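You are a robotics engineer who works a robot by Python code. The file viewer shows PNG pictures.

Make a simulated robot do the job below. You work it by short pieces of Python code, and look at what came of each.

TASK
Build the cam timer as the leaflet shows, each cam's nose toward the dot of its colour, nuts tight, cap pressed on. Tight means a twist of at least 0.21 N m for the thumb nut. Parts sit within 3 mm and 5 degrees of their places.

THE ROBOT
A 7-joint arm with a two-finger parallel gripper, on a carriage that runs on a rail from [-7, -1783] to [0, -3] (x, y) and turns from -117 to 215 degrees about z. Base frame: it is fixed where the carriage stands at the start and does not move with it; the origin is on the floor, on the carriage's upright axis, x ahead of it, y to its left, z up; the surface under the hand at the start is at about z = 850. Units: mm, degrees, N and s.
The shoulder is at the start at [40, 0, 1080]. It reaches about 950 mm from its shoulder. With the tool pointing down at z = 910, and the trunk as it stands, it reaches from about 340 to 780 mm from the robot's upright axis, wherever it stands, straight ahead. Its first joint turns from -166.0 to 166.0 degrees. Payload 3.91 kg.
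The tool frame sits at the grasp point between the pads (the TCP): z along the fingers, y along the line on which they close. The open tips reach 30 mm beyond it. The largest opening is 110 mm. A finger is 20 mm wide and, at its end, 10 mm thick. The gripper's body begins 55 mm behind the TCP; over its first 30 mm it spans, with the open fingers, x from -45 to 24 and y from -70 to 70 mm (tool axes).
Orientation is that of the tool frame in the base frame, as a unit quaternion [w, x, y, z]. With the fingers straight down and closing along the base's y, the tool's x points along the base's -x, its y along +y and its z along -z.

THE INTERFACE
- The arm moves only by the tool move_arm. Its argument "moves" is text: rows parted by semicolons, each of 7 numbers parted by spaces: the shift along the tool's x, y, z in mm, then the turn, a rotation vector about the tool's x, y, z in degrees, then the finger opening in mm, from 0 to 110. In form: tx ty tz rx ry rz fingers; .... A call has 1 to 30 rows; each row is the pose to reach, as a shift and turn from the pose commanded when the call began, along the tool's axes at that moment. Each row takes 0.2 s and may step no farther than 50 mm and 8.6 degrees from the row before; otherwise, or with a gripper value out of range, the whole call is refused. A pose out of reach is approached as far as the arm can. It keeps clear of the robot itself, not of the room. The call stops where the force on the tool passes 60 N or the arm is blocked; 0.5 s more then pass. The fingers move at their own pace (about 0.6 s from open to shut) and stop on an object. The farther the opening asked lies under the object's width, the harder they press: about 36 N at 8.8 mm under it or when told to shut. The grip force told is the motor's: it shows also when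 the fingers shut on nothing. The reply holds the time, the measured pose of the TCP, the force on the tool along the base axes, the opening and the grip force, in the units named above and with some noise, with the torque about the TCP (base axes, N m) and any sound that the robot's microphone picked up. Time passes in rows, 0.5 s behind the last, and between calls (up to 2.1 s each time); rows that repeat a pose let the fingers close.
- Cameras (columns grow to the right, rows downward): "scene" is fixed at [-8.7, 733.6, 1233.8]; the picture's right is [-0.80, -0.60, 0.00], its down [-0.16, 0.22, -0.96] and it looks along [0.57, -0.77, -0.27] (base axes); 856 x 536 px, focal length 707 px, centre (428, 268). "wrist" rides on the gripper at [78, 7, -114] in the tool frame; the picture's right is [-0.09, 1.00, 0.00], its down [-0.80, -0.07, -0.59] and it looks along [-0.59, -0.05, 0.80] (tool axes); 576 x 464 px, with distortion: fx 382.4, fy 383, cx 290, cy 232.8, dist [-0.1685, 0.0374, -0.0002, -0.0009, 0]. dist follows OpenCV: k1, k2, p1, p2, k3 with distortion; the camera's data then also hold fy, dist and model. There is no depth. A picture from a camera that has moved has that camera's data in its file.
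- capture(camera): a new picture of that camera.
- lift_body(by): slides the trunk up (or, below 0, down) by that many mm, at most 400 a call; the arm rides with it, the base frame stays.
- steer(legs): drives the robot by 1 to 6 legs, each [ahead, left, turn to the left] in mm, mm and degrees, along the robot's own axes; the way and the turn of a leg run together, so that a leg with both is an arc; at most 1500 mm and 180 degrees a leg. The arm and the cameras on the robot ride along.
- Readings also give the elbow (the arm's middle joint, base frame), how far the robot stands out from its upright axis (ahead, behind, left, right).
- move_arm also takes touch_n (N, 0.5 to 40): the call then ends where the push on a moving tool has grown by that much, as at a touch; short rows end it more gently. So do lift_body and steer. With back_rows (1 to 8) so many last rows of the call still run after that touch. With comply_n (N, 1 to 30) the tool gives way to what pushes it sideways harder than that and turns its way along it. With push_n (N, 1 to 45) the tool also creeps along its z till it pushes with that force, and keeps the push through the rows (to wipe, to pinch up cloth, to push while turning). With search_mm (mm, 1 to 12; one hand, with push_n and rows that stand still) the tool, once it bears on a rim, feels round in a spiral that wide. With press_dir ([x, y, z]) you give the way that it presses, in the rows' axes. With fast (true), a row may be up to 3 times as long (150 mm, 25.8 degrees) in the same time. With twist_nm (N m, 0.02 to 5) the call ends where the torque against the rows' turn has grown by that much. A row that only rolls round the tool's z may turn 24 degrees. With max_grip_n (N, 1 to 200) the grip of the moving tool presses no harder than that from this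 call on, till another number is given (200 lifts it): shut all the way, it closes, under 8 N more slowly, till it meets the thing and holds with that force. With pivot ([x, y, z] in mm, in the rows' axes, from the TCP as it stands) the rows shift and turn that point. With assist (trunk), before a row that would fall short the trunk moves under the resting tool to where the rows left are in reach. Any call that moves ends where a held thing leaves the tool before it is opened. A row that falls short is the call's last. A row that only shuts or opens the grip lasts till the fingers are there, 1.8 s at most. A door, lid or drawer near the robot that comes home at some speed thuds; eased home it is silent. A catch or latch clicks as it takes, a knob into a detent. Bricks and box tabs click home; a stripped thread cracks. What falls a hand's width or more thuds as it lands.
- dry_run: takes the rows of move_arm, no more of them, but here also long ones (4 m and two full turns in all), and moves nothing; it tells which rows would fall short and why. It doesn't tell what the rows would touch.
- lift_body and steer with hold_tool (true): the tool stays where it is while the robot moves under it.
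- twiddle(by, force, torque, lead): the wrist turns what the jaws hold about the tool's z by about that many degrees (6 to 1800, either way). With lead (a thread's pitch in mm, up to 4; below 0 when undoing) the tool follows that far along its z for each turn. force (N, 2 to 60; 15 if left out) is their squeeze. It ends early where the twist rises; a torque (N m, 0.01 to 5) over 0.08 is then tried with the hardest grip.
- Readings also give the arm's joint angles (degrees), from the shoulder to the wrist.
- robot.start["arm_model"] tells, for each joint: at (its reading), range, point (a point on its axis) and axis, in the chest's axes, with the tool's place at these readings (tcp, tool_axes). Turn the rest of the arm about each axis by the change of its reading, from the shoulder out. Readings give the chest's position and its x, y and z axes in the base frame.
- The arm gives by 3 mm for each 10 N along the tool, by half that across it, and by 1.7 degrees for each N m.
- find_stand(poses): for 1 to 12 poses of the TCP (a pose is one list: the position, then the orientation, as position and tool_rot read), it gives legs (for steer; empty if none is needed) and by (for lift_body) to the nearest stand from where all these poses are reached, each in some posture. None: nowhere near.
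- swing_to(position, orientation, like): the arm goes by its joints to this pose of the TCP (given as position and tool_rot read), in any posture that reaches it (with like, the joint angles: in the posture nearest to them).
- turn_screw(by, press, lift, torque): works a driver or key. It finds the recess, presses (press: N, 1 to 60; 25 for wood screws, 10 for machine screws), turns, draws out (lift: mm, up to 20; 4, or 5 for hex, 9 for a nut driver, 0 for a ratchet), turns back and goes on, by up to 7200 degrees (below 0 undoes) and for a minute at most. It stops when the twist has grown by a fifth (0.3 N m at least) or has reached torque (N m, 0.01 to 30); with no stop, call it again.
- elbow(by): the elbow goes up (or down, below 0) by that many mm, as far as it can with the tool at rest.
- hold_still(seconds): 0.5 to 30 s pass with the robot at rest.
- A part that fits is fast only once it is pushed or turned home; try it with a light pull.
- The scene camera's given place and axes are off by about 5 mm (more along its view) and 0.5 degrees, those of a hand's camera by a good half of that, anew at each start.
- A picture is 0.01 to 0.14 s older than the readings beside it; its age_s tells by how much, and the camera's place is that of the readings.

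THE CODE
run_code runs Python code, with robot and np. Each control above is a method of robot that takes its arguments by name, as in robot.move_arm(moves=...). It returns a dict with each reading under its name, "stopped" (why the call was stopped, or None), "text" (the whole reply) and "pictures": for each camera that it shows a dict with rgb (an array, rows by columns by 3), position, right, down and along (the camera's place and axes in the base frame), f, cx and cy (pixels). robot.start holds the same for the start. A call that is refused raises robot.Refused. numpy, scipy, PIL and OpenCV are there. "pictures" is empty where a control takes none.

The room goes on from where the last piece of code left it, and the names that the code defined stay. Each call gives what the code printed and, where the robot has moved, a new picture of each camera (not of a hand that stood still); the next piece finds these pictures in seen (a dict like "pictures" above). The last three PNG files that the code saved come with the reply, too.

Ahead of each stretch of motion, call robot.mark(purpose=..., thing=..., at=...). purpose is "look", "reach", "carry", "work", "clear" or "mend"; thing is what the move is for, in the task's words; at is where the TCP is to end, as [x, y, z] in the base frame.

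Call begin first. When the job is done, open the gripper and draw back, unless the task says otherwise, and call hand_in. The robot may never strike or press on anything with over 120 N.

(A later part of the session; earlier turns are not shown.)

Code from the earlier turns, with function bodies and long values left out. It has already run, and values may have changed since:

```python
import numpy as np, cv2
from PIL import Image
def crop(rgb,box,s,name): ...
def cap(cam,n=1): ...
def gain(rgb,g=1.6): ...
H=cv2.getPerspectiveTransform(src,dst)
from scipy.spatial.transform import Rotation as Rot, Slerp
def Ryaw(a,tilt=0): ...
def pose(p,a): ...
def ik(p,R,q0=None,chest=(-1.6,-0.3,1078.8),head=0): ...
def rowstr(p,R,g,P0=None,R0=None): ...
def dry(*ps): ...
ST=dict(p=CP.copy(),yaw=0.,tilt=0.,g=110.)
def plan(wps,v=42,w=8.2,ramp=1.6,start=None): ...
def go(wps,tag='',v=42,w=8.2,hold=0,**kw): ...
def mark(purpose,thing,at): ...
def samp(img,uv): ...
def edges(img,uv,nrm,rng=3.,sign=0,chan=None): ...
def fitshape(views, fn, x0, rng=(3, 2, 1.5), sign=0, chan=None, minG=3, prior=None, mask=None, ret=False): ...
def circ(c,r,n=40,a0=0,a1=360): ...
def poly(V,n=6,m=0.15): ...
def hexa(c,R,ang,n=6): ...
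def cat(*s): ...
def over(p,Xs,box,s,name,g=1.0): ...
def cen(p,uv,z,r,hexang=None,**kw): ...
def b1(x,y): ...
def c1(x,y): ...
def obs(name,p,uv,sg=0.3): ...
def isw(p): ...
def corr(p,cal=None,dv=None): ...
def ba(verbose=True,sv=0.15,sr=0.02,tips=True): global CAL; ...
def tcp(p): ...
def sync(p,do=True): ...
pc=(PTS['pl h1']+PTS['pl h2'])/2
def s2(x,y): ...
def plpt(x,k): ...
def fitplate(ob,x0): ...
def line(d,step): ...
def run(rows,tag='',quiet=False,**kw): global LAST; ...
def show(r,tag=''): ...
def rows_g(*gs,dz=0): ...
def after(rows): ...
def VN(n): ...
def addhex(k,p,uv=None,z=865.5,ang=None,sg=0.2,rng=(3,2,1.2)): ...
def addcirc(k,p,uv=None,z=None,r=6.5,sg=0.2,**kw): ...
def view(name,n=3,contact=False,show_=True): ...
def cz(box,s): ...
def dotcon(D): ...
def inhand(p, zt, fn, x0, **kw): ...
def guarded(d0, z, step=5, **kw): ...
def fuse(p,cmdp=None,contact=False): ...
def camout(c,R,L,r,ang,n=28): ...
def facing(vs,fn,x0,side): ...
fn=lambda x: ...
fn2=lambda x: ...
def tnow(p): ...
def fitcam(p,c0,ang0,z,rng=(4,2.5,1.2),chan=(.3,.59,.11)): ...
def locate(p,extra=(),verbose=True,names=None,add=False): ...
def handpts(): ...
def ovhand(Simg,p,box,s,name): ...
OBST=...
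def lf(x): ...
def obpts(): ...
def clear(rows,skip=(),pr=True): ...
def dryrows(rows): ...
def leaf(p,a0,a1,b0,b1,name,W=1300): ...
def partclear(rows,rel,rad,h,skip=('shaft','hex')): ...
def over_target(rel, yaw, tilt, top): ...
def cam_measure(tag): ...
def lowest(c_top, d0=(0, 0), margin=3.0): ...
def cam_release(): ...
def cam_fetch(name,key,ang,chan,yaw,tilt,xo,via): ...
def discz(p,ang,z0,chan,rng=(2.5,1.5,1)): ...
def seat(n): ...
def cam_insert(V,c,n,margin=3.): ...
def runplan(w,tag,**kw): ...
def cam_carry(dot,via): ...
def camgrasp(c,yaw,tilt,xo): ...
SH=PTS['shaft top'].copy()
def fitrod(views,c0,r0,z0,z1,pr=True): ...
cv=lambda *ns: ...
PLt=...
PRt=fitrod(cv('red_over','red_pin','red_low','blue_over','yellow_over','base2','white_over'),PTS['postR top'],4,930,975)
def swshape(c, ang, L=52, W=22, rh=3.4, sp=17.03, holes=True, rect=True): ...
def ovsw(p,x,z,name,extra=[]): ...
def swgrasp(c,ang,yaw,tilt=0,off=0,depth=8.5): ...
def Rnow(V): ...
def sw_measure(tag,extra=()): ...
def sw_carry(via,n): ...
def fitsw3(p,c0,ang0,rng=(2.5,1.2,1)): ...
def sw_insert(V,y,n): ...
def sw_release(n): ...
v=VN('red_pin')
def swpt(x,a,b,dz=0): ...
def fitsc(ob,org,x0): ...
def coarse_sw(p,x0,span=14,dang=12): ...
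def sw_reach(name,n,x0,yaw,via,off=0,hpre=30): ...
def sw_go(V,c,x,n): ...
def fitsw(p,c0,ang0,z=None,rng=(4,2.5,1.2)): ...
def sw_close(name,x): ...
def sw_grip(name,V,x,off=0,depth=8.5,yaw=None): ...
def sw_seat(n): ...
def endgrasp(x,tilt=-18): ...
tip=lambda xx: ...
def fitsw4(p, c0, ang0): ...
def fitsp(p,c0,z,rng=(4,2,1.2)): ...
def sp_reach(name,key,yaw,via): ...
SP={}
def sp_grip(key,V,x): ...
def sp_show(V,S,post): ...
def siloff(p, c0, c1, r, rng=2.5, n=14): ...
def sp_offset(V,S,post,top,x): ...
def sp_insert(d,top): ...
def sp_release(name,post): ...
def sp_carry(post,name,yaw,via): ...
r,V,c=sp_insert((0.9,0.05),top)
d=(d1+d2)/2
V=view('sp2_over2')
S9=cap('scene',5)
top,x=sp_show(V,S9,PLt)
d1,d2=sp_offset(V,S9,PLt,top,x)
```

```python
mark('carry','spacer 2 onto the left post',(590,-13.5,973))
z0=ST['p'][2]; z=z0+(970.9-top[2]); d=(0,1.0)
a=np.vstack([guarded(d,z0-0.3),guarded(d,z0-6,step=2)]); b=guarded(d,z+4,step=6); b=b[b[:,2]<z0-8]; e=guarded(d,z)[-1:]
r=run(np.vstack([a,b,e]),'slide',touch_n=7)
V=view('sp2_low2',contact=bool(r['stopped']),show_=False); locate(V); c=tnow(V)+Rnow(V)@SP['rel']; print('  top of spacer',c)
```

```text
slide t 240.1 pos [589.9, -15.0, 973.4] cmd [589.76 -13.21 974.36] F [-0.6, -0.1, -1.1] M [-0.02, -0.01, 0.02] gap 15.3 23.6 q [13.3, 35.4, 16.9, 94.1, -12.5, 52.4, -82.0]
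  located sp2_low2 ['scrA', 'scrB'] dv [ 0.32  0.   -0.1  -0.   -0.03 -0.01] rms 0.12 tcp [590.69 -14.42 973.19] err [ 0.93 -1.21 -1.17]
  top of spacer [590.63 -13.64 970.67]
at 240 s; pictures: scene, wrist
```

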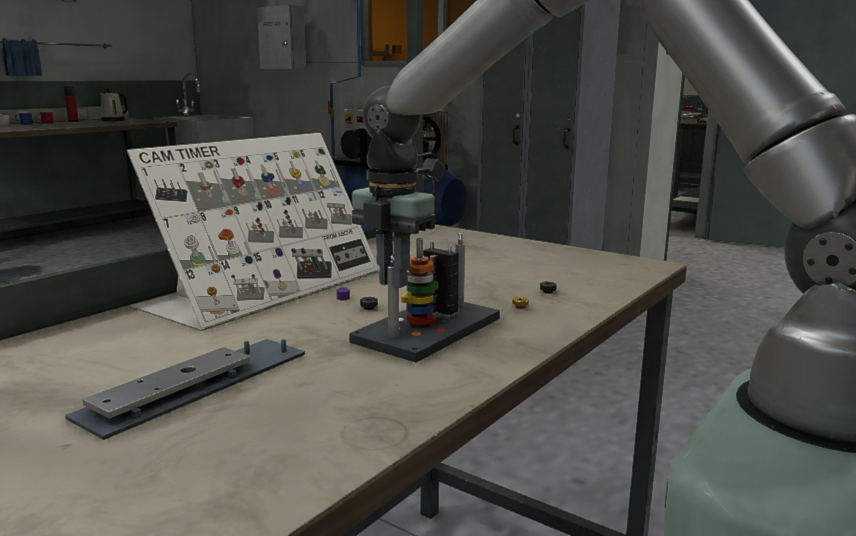

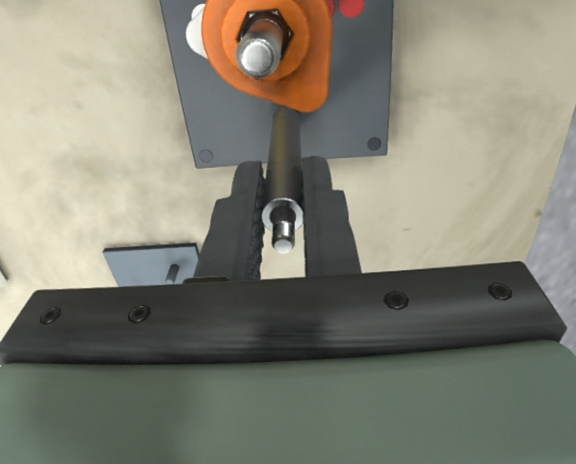

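```python
sp_release('spacer 2',PLt)
v=VN('post_steer2'); pc=corr(v)
H={k:cen(pc,np.array(uv),870,r_,rng=(2,1.2),sign=1)[1] for k,uv,r_ in(('h1',(256,214.5),4.6),('h2',(431,234),4.6),('s2',(384.5,213),3.7))}; print(H)
pcn=(H['h1'][:2]+H['h2'][:2])/2; pang=np.degrees(np.arctan2(*(H['h2'][:2]-H['h1'][:2])[::-1])); print(pcn,pang)
assert np.linalg.norm(pcn-(710,270))<6
OBST.update(spL=(np.r_[PLt[:2],970.6],8),spR=(np.r_[PRt[:2],970.6],8))
rows=plan([dict(z=1050,r=22),dict(p=(690,200,1020),yaw=pang,g=72,r=70),dict(p=(*pcn,960),r=25),dict(z=922)]); b=clear(rows,skip=('stack',)); d=dryrows(rows); print(d)
mark('reach','top plate',(*pcn,892.5))
r=run(rows,'to plate'); V=view('top_pre')
def plshape(c,ang,W=53.6,rb=9.5,rs=3.75,pitch=0,roll=0,ob=-23,os_=32,sp=17,edge=(-50,45)):
    o=[circ((ob,0,0),rb,40),circ((os_,sp,0),rs,24),circ((os_,-sp,0),rs,24)]
    if edge:
        for s in(1,-1): o.append((np.c_[np.linspace(*edge,24),np.full(24,s*W/2),np.zeros(24)],np.tile([0,s,0.],(24,1))))
    X,N=cat(*o); Q=Rot.from_euler('ZYX',[ang,pitch,roll],degrees=True); return Q.apply(X)+c,Q.apply(N)
def ovpl(V,X,name,extra=[]): over(corr(V),[(X,(255,0,255))]+extra,(170,0,410,285),4.6,name)
pc=corr(V); x,i=fitshape([pc],lambda x:plshape(x[:3],x[3],x[4],x[5],x[6],edge=(-50,20)),[*pcn,870.3,pang,53.6,9.5,3.75],rng=(5,3,1.5,1.2),prior=[0,0,.5,0,0,0,0]); print(x,i)
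ovpl(V,plshape(x[:3],*x[3:])[0],'a.png')
```

```text
located sp2_rel ['scrA', 'scrB'] dv [ 0.34 -0.09  0.   -0.01 -0.03 -0.01] rms 0.08 tcp [590.73 -14.55 973.3 ] err [ 0.97 -1.33 -1.06]
spacer top [  0.23   0.08 971.15] (0.21, [22])
{'h1': array([713.1 , 184.76,   4.48]), 'h2': array([713.18, 357.19,   4.39]), 's2': array([695.97, 303.45,   3.53])}
[713.14 270.97] 89.97355068413624
  clearance {'postL': (10.4, 'f2', 0), 'spL': (6.4, 'f2', 0)}
every row is in reach
to plate t 243.6 pos [714.5, 269.0, 920.3] cmd [713.14 270.97 922.  ] F [0.4, -0.3, -0.5] M [-0.02, 0.01, 0.0] gap 71.7 0.1 q [-17.3, 69.8, 16.5, 35.6, -16.0, 75.9, -63.2]
  view top_pre tcp [714.27 269.87 920.51] cam-cmd [ 1.4  -0.74 -1.94] read-cmd [ 1.36 -1.97 -1.7 ] rot [-0.04 -0.11  0.16]
[711.05 269.31 874.16  89.93  53.54   9.46   3.82] (0.06, [136])
at 244 s; pictures: scene, wrist, c.png, a.png
```

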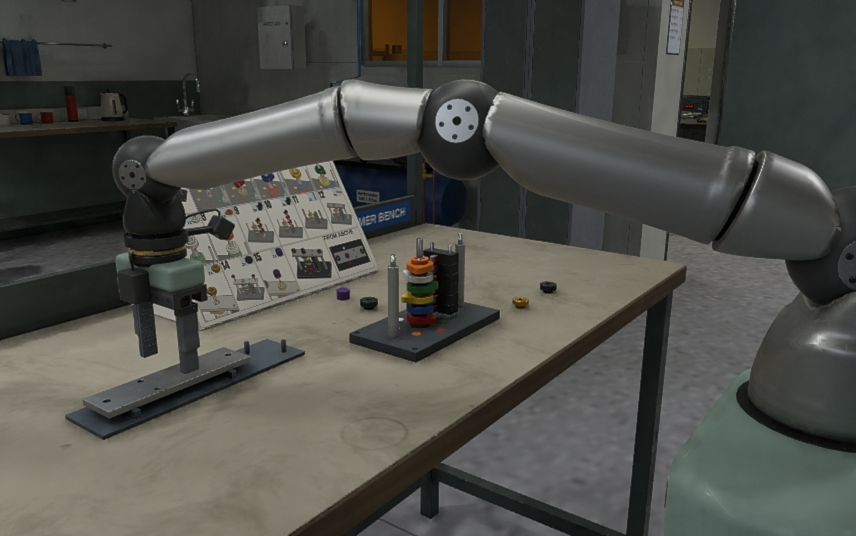

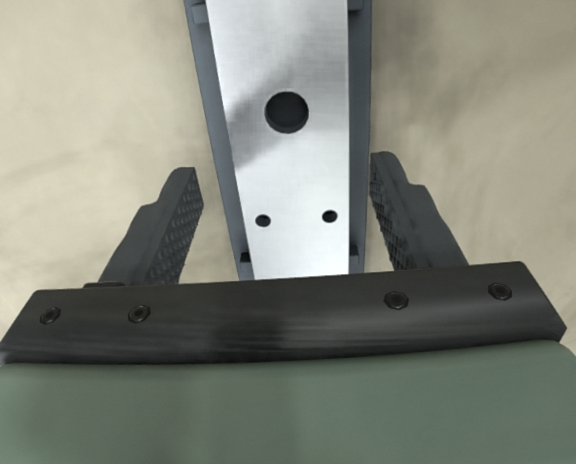

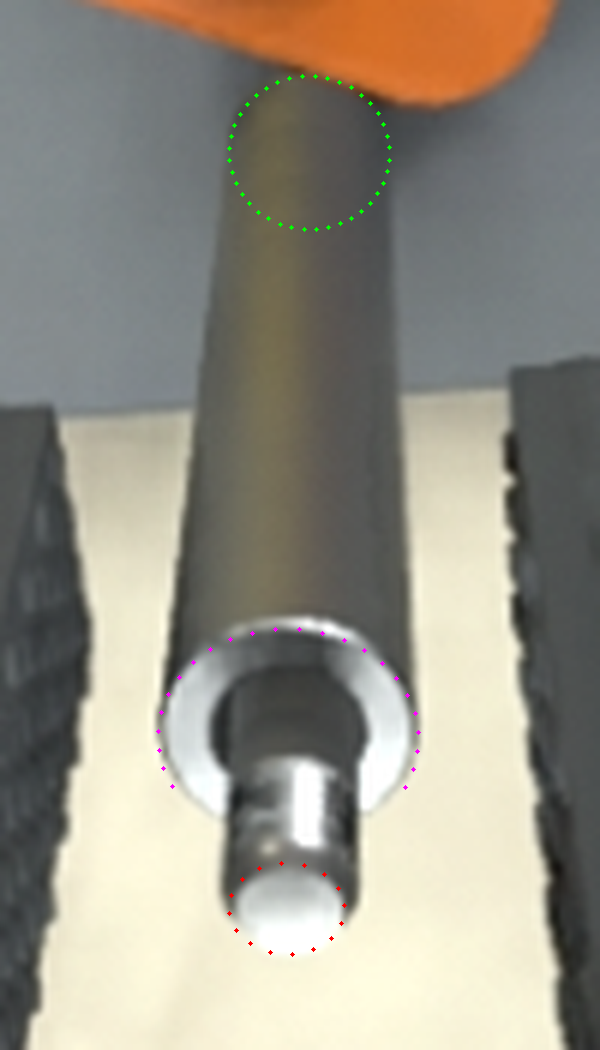

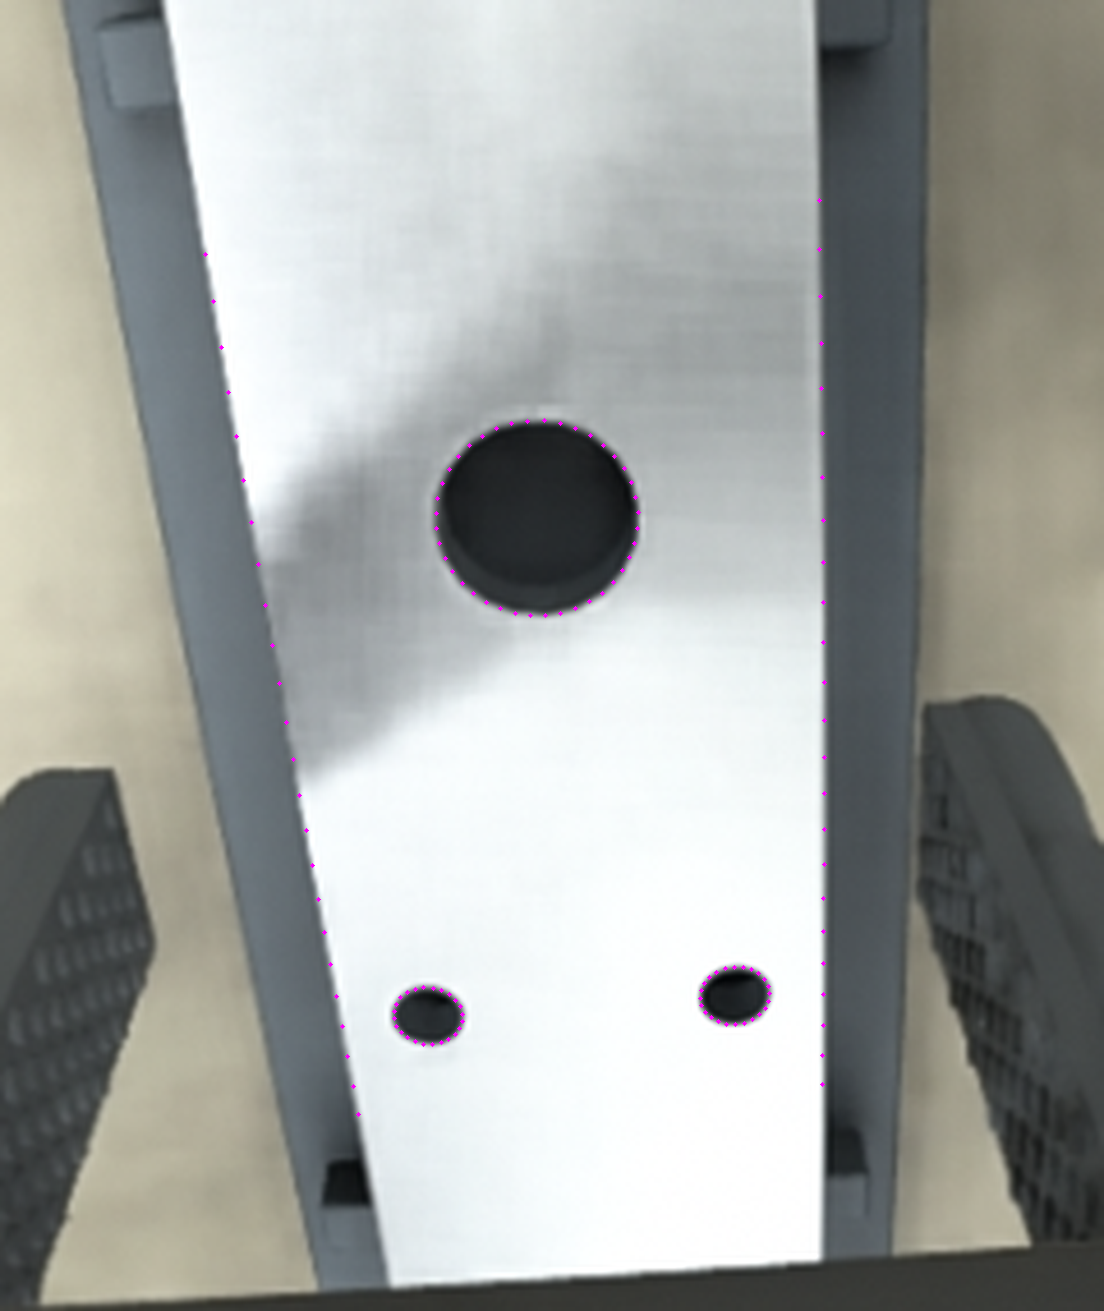

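```python
PLD=x[4:].copy()
def fitpl(V,x0,rng=(4,2,1.2),tilt=False):
    if tilt: return fitshape([corr(V)],lambda x:plshape(x[:3],x[3],x[4],x[5],x[6],x[7],x[8],edge=(-58,-14)),[*x0[:4],*PLD,0,0],rng=rng,prior=[0,0,0,0,3,0,0,.2,.2])
    return fitshape([corr(V)],lambda x:plshape(x[:3],x[3],x[4],x[5],x[6],edge=(-58,-14)),[*x0[:4],*PLD],rng=rng,prior=[0,0,0,0,3,0,0])
tgt=ST['p']+x[:3]+(0,0,21.8)-tnow(V)
r=go([dict(p=tgt+(0,0,14),g=66,yaw=x[3]-.1,r=8),dict(p=tgt)],'down',v=15)
V=view('top_at'); x,i=fitpl(V,x,rng=(6,3,1.5,1.2)); rel=V['R'].T@(x[:3]-V['tcp']); print(x,i,rel)
assert abs(r['force'][2])<4 and abs(rel[1])<3.5 and i[0]<.25
r=go([dict(d=V['R']@np.array([0,rel[1]*.7 if abs(rel[1])>1 else 0,0]),g=44)],'grip',max_grip_n=32,hold=1)
V=view('top_grip'); x,i=fitpl(V,x); rel=V['R'].T@(x[:3]-V['tcp']); print(x,i,rel); print(fitpl(V,x,tilt=True))
e=np.degrees(Rot.from_matrix(V['R']@Ryaw(ST['yaw']).T).as_rotvec()); PLT=dict(rel=rel,dang=x[3]-ST['yaw']-e[2]); print(PLT)
ovpl(V,plshape(x[:3],*x[3:])[0],'a.png')
```

```text
down t 244.8 pos [711.3, 268.7, 896.3] cmd [709.92 270.42 897.45] F [0.0, 0.2, 0.3] M [0.03, 0.01, -0.02] gap 66.9 0.1 q [-17.0, 70.2, 16.2, 38.8, -16.2, 72.4, -62.7]
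  view top_at tcp [710.93 269.8  896.79] cam-cmd [ 1.09  0.2  -0.47] read-cmd [ 1.38 -1.72 -1.15] rot [-0.1  -0.1   0.31]
[711.28 269.78 874.82  89.94  53.59   9.46   3.84] (0.09, [136]) [-0.02 -0.31 21.97]
grip t 245.9 pos [711.1, 268.7, 896.3] cmd [709.92 270.42 897.45] F [0.6, -0.1, 0.2] M [0.04, 0.04, 0.06] gap 53.4 31.8 q [-17.0, 70.3, 16.3, 38.6, -16.1, 72.6, -62.7]
   | mean force: [0.32, 0.06, -0.24]
  view top_grip tcp [710.61 270.21 896.72] cam-cmd [ 0.51  1.21 -0.64] read-cmd [ 1.18 -1.72 -1.15] rot [ 0.   -0.01  0.32]
[710.52 270.15 874.82  89.95  53.53   9.47   3.84] (0.09, [136]) [ 0.06  0.09 21.89]
(array([710.52, 270.13, 874.88,  89.95,  53.5 ,   9.46,   3.84,   0.05,  -0.03]), (0.09, [136]))
{'rel': array([ 0.06,  0.09, 21.89]), 'dang': np.float64(-0.19511621300160314)}
at 246 s; pictures: scene, wrist, a.png
```

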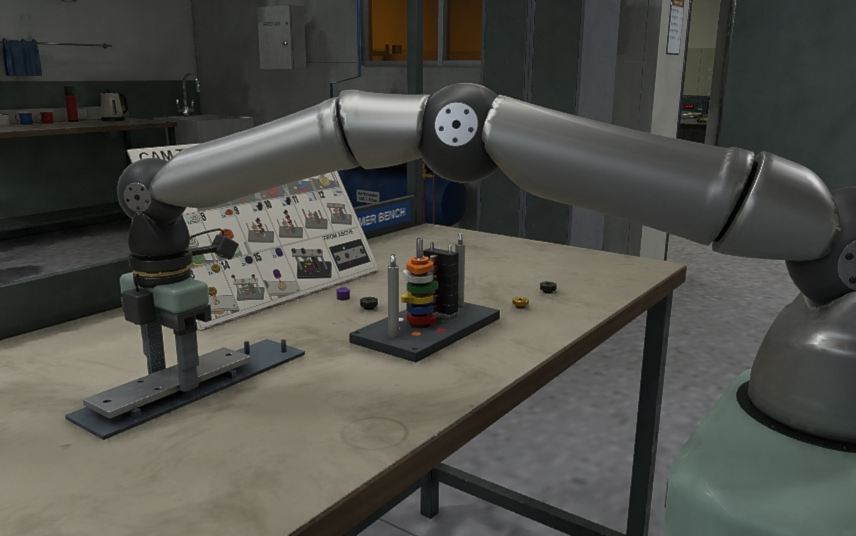

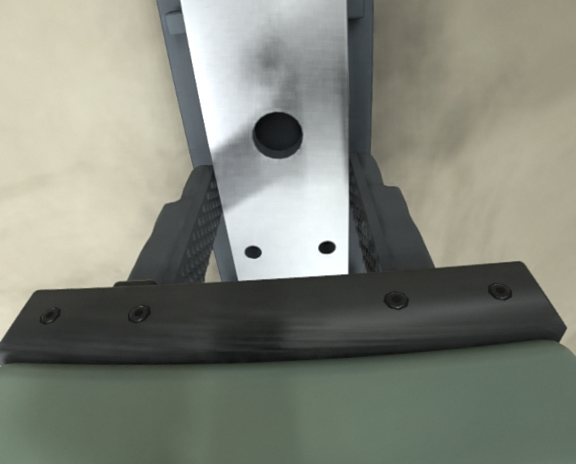

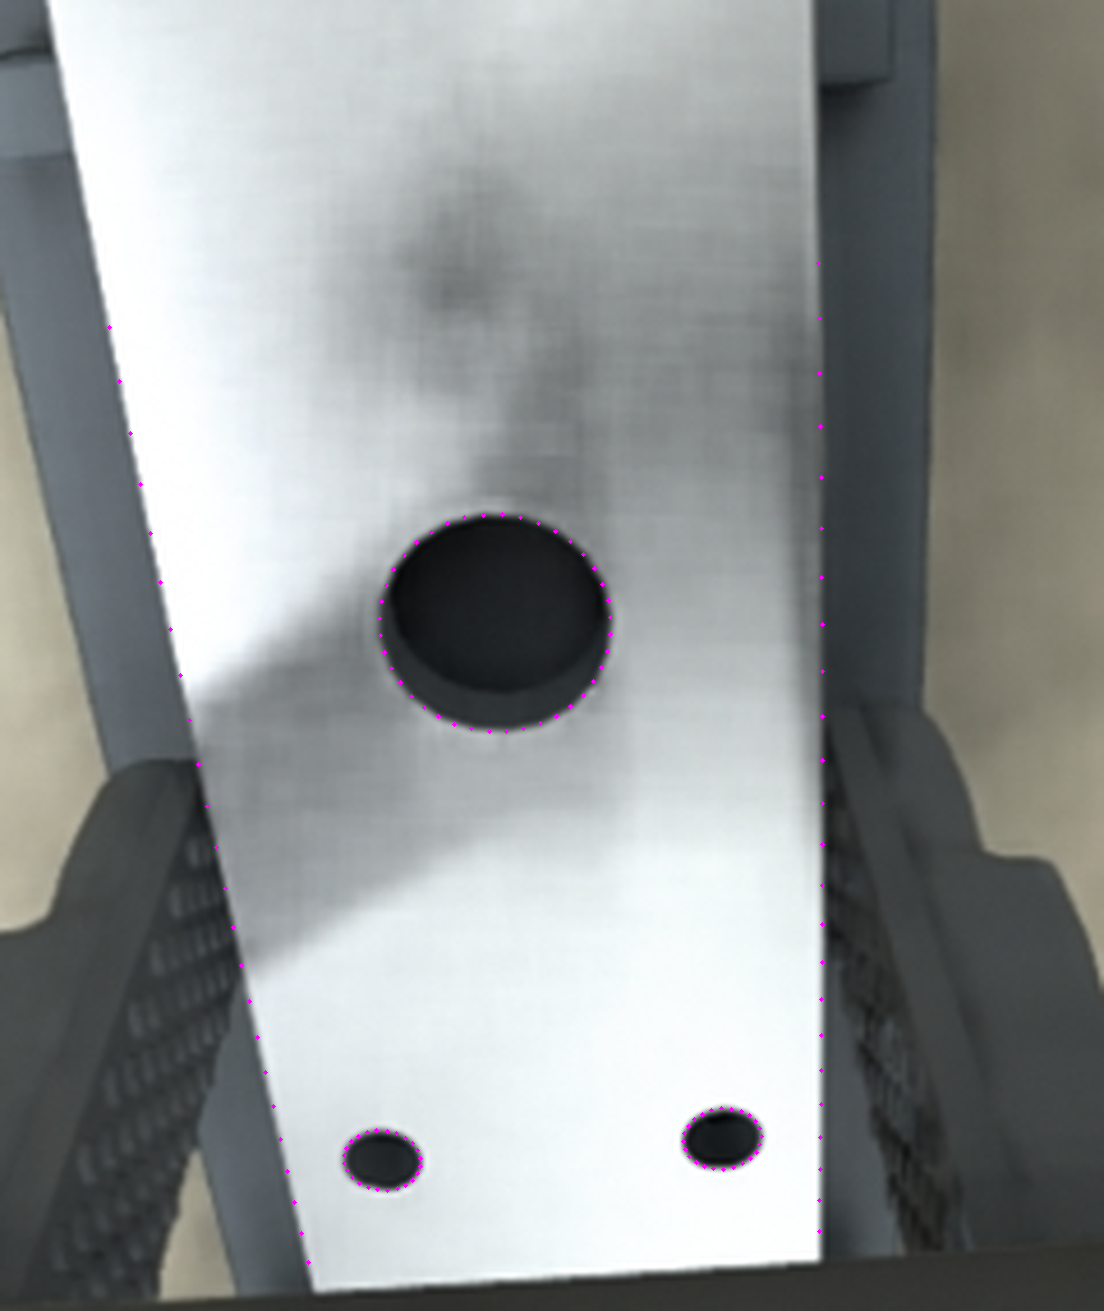

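```python
PC=(PLt[:2]+PRt[:2])/2; PANG=-90.33; yawp=PANG-PLT['dang']; T=np.r_[PC,999.6]-Ryaw(yawp)@PLT['rel']; print(PC,T,yawp)
y0=ST['yaw']
rows=plan([dict(z=925,r=15),dict(p=(665,225,1058),yaw=y0-65,r=70),dict(p=(T[0],T[1],1058),yaw=yawp,r=14),dict(p=T)]); b=clear(rows,skip=('stack',)); partclear(rows[:-4],PLT['rel'],104,7,()); d=dryrows(rows); print(len(rows),d)
assert d.startswith('every') and len(rows)<=30
mark('carry','top plate onto the posts',(T[0],T[1],999))
r=run(rows,'carry')
def pl_measure(tag):
    V=view('top'+tag); locate(V); t=tnow(V); Rv=Rnow(V); c=t+Rv@PLT['rel']; e=np.degrees(Rot.from_matrix(Rv@Ryaw(ST['yaw']).T).as_rotvec()); a=ST['yaw']+e[2]+PLT['dang']
    x,i=fitpl(V,np.r_[c,a],rng=(2,1.2),tilt=True); print('pred',c,a,'fit',x,i)
    y,j=fitshape([corr(V)],lambda y:circ((y[0],y[1],SH[2]),y[2]),[SH[0],SH[1],3.4],rng=(3,1.5),minG=2); print('pin',y,j,'vs',SH)
    print('to posts',PC-c[:2],'turn',PANG-a)
    over(corr(V),[(plshape(c,a,*PLD)[0],(255,0,255)),(circ(SH,3.4)[0],(255,0,0)),(circ(SH-(0,0,1.5),4.9)[0],(0,255,0))],(225,85,335,185),10,'a.png'); return V,c,a
V,c,a=pl_measure('_over')
S10=cap('scene',4); crop(gain(S10['rgb'],1.8),(365,200,495,290),10,'b.png')
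```

```text
[589.83 -98.65] [ 589.75  -98.71 1021.49] -90.1348837869984
  clearance {'shaft': (20.6, 'f1', 23), 'hex': (28.5, 'f2', 23), 'rodn': (21.9, 'f2', 23), 'rodf': (22.0, 'f1', 23)}
  part clearance {'shaft': 29.7}
25 every row is in reach
carry t 251.3 pos [590.7, -99.8, 1019.2] cmd [ 589.75  -98.71 1021.49] F [-0.4, -0.7, -1.8] M [0.0, 0.0, 0.04] gap 53.4 32.2 q [-4.9, 33.4, -21.1, 90.1, 13.2, 58.7, 69.9]
  view top_over tcp [ 590.35  -99.79 1019.68] cam-cmd [ 0.53 -1.56 -2.16] read-cmd [ 0.95 -1.09 -2.29] rot [-0.13 -0.27  0.24]
  located top_over ['nut2'] dv [-0.02 -0.32  0.1  -0.03 -0.   -0.01] rms 0.14 tcp [ 590.33 -100.11 1019.78] err [ 0.58 -1.4  -1.72]
pred [ 590.52 -100.11  997.88] -90.10413922972621 fit [ 590.48 -100.26  997.63  -90.12   53.5     9.52    3.86   -0.3     0.04] (0.13, [135])
pin [588.91 -75.45   3.85] (0.4, [35]) vs [589.89 -75.63 999.45]
to posts [-0.68  1.46] turn -0.22586077027378337
at 251 s; pictures: scene, wrist, a.png, b.png
```

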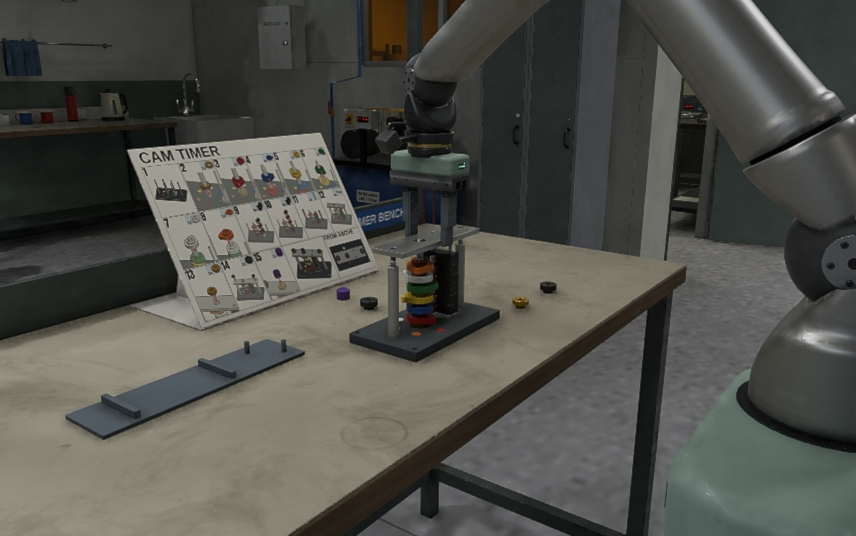

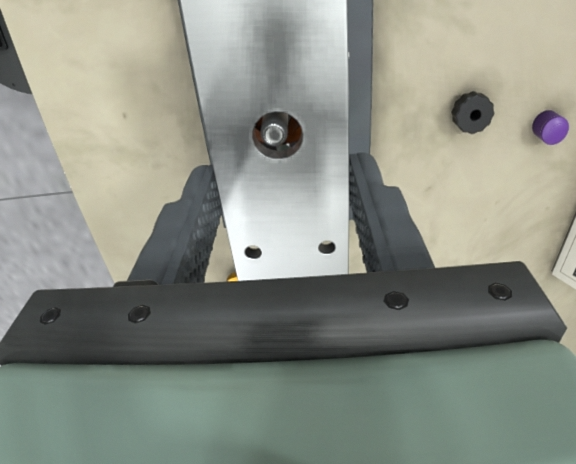

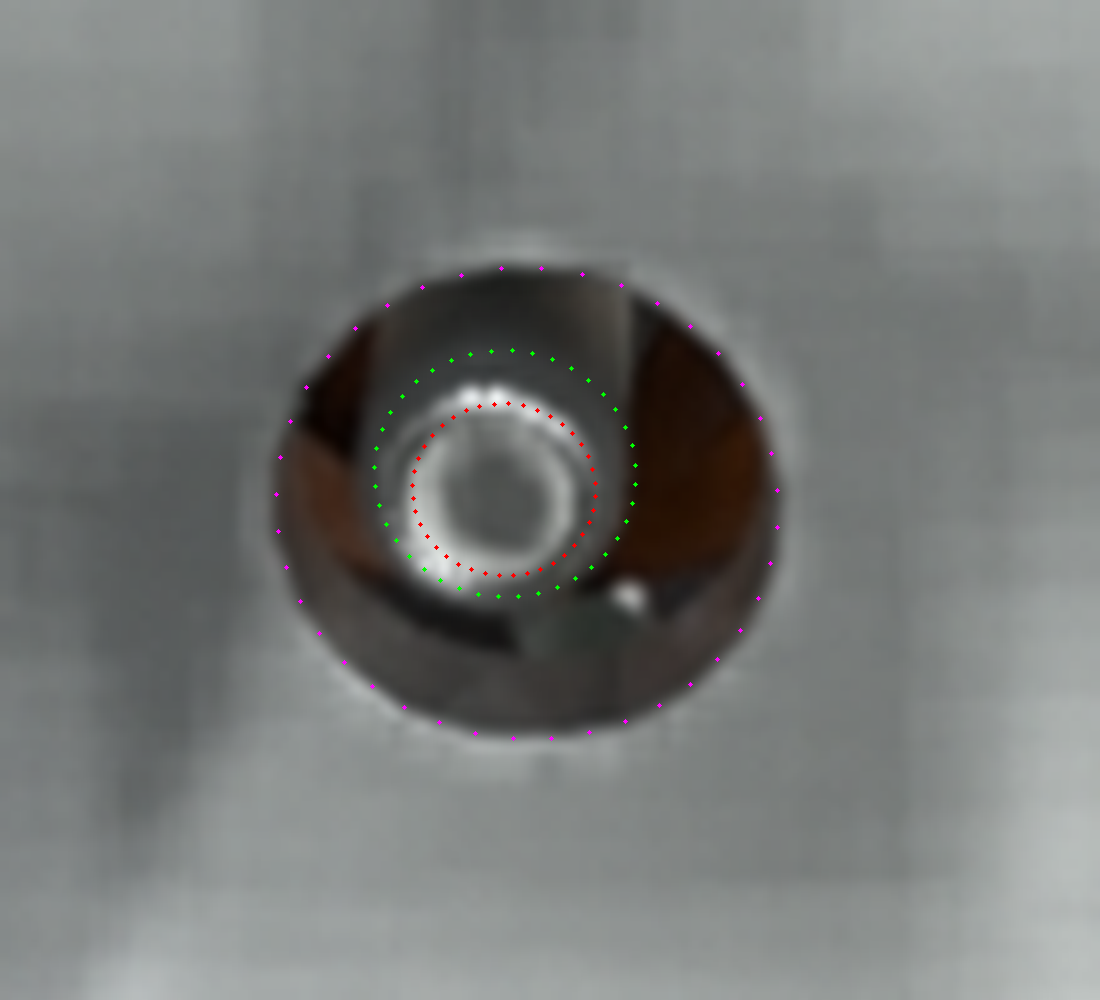

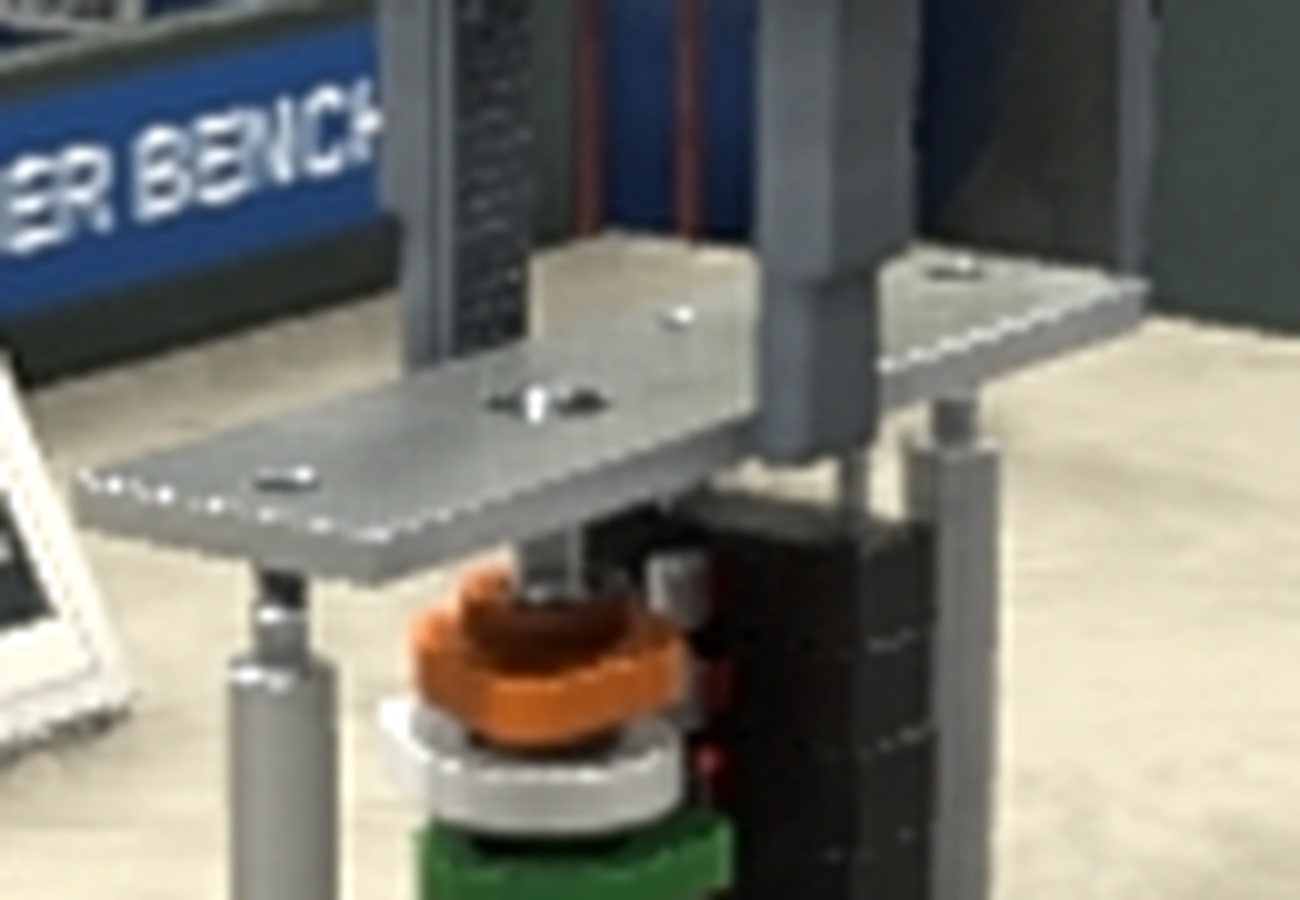

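```python
import inspect
print(ST)
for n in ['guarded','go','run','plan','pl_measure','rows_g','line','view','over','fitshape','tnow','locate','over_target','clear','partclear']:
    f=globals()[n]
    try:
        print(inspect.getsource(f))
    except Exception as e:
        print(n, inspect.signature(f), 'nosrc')
V,c,a=pl_measure('_y')
print(c,a)
```

```text
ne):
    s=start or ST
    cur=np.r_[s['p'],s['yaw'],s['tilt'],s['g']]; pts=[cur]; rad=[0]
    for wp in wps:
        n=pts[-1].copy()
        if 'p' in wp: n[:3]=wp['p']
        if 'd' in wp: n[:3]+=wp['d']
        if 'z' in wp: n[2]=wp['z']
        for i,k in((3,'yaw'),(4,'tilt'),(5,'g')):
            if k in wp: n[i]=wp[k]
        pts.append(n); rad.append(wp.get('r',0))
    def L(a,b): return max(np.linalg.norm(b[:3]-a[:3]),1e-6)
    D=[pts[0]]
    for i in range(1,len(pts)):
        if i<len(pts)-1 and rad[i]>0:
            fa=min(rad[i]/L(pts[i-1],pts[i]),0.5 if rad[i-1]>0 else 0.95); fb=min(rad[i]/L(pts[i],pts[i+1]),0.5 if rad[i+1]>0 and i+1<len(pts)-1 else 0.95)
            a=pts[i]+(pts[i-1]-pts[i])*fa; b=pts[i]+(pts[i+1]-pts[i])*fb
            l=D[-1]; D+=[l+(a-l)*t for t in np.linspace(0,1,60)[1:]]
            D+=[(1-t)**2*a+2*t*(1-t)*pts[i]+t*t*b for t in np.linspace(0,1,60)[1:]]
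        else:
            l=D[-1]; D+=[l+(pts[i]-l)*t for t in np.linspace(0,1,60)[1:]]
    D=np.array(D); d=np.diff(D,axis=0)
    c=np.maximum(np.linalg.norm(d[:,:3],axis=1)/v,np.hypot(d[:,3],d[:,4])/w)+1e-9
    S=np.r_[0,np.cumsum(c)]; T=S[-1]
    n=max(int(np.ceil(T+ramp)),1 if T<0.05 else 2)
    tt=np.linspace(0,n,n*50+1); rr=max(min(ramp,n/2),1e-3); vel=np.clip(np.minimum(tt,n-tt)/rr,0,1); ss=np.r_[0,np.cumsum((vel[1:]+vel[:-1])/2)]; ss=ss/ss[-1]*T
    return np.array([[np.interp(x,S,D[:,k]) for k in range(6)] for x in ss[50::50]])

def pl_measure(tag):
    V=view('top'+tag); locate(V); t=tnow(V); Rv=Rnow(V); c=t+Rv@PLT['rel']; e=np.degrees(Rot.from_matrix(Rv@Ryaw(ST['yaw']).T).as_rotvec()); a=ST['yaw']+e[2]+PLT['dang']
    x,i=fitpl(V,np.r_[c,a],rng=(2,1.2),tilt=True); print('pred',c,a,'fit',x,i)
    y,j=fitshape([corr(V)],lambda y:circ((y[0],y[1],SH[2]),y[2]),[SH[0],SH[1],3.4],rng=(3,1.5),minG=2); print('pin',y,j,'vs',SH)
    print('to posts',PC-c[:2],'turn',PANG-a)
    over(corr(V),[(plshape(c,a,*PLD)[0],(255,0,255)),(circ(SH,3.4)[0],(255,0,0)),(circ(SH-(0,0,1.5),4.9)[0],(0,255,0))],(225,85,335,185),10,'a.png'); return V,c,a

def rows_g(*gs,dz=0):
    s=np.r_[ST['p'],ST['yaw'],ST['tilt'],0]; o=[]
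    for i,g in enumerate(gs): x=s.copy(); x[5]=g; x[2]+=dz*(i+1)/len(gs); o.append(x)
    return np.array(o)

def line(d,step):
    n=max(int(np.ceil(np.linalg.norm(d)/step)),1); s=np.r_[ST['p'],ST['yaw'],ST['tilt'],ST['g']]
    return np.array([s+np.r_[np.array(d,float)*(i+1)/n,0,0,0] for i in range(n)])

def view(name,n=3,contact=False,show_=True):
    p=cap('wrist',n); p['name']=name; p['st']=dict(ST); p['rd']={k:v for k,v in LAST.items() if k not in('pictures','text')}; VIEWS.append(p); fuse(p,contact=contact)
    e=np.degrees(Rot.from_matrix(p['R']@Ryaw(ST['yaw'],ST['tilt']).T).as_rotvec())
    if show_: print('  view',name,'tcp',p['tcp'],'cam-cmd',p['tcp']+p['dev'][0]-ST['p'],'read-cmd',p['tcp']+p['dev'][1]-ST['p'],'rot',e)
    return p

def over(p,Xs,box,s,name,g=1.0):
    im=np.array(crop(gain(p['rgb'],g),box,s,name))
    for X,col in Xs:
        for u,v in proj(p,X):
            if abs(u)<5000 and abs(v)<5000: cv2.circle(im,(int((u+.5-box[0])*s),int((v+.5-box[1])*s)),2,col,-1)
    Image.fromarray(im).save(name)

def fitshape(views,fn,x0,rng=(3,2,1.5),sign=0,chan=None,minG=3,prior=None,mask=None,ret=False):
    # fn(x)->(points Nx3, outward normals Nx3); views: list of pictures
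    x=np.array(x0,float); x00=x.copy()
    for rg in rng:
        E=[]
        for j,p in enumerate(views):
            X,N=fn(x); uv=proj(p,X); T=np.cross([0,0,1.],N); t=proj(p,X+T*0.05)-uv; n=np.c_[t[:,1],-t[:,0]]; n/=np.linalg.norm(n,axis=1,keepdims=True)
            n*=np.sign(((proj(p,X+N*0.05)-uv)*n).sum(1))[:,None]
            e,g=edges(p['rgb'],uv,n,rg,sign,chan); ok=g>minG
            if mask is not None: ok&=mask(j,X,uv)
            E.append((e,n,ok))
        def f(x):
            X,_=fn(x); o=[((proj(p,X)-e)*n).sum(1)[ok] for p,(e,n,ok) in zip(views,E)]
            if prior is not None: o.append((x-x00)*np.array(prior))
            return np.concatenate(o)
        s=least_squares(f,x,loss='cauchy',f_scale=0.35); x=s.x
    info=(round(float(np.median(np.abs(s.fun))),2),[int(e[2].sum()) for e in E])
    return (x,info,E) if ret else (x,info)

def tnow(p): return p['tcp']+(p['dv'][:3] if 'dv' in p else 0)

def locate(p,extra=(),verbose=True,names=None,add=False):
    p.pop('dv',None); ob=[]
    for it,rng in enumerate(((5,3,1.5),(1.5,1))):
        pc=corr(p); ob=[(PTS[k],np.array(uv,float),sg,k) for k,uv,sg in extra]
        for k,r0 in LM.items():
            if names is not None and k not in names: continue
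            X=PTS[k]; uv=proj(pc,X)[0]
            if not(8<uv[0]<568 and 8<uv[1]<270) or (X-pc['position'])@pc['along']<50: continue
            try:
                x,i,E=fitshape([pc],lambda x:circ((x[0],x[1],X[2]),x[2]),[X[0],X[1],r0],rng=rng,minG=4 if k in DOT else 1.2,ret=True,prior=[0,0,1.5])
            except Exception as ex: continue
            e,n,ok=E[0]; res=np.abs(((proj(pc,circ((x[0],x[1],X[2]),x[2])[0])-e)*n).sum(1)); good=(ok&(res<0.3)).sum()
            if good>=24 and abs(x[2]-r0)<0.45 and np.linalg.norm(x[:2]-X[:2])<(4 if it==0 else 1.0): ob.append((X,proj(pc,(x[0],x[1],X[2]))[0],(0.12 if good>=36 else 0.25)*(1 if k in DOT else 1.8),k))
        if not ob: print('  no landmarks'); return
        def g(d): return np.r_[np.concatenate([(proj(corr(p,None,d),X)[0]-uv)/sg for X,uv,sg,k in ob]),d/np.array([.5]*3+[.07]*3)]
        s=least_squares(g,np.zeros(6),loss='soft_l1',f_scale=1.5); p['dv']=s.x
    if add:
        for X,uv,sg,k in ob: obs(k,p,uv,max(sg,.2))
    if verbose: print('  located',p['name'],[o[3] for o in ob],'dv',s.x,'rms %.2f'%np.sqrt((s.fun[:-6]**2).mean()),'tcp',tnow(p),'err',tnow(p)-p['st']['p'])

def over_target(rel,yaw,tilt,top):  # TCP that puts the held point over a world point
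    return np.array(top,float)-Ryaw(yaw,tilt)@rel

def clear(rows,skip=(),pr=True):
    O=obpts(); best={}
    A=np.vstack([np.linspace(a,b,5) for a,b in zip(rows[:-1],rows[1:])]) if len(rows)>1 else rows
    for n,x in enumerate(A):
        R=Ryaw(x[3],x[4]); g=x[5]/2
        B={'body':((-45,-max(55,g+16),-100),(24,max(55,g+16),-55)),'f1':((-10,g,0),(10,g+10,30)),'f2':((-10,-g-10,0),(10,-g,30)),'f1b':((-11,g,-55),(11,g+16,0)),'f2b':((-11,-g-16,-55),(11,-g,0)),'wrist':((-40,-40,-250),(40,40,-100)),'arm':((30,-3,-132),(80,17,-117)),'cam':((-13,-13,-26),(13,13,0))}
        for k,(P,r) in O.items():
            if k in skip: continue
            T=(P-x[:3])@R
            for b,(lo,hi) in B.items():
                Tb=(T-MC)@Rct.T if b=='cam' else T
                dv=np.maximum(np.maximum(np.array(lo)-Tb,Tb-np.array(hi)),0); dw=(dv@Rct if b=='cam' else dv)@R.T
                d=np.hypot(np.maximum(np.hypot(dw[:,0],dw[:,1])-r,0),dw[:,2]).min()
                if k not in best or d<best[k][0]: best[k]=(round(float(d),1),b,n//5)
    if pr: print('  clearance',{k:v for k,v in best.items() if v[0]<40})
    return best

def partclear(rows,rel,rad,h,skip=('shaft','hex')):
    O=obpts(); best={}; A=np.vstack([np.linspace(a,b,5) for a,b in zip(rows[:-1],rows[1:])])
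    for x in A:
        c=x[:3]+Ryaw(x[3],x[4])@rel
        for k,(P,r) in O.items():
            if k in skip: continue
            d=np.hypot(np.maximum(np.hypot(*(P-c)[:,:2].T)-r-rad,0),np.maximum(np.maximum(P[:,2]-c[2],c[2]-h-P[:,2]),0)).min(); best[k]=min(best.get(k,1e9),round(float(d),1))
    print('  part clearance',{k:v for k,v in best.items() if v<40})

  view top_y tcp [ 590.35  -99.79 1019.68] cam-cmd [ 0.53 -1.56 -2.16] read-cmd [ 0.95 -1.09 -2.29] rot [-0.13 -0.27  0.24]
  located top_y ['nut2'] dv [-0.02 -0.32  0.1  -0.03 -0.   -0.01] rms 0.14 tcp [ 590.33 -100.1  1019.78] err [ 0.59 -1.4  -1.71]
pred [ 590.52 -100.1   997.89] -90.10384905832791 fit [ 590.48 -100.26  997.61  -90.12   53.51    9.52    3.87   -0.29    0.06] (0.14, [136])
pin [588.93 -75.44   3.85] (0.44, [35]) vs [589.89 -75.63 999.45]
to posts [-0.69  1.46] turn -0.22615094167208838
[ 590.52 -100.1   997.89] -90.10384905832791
at 251 s; pictures: a.png
```

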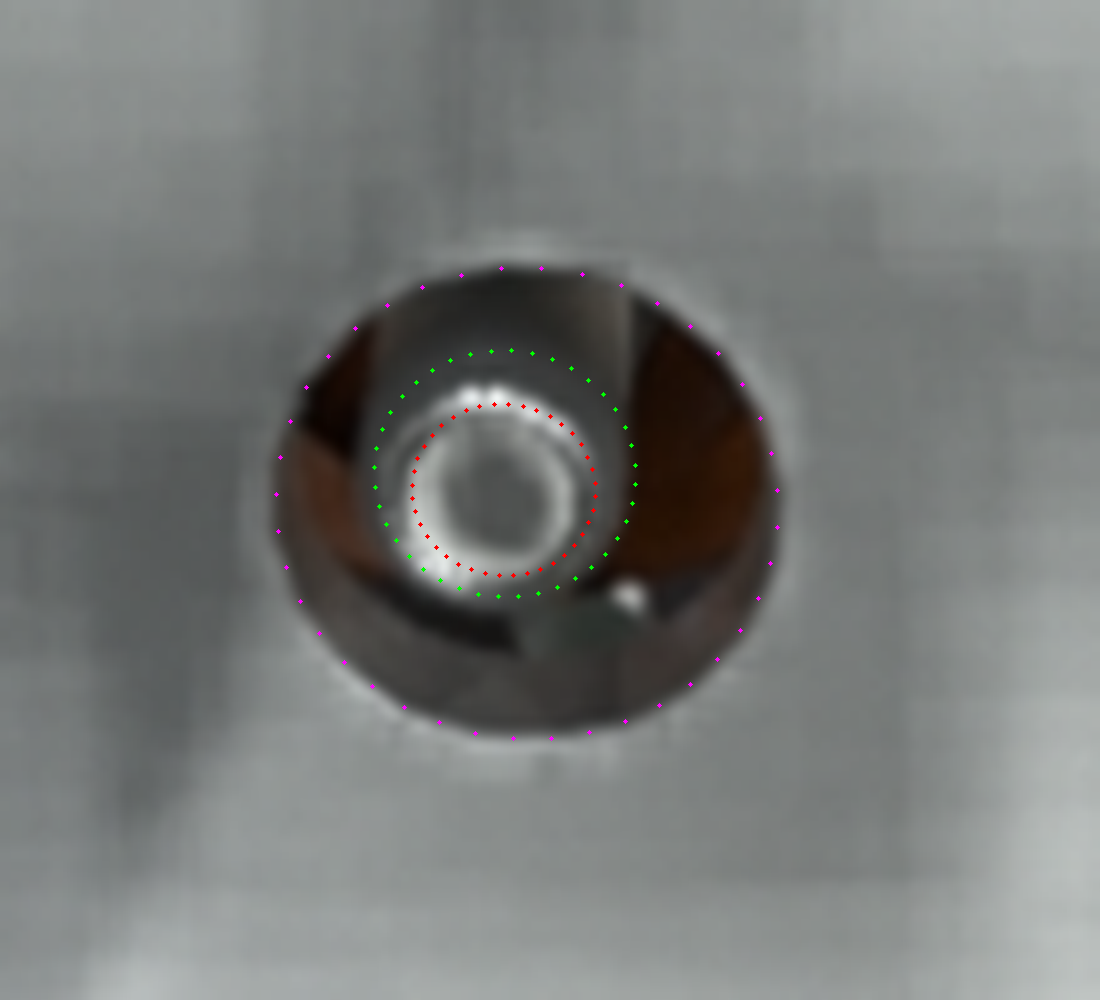

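```python
print(ST); print(PLT)
Image.fromarray(gain(V['rgb'],1.2)).resize((1152,928),Image.LANCZOS).save('a.png')
s=cap('scene',3); Image.fromarray(s['rgb']).resize((1712,1072),Image.LANCZOS).save('b.png')
```

```text
(wps, v=42, w=8.2, ramp=1.6, start=None)
{'p': array([ 589.75,  -98.71, 1021.49]), 'yaw': np.float64(-90.1348837869984), 'tilt': np.float64(0.0), 'g': np.float64(44.0)}
{'rel': array([ 0.06,  0.09, 21.89]), 'dang': np.float64(-0.19511621300160314)}
at 251 s; pictures: a.png, b.png
```

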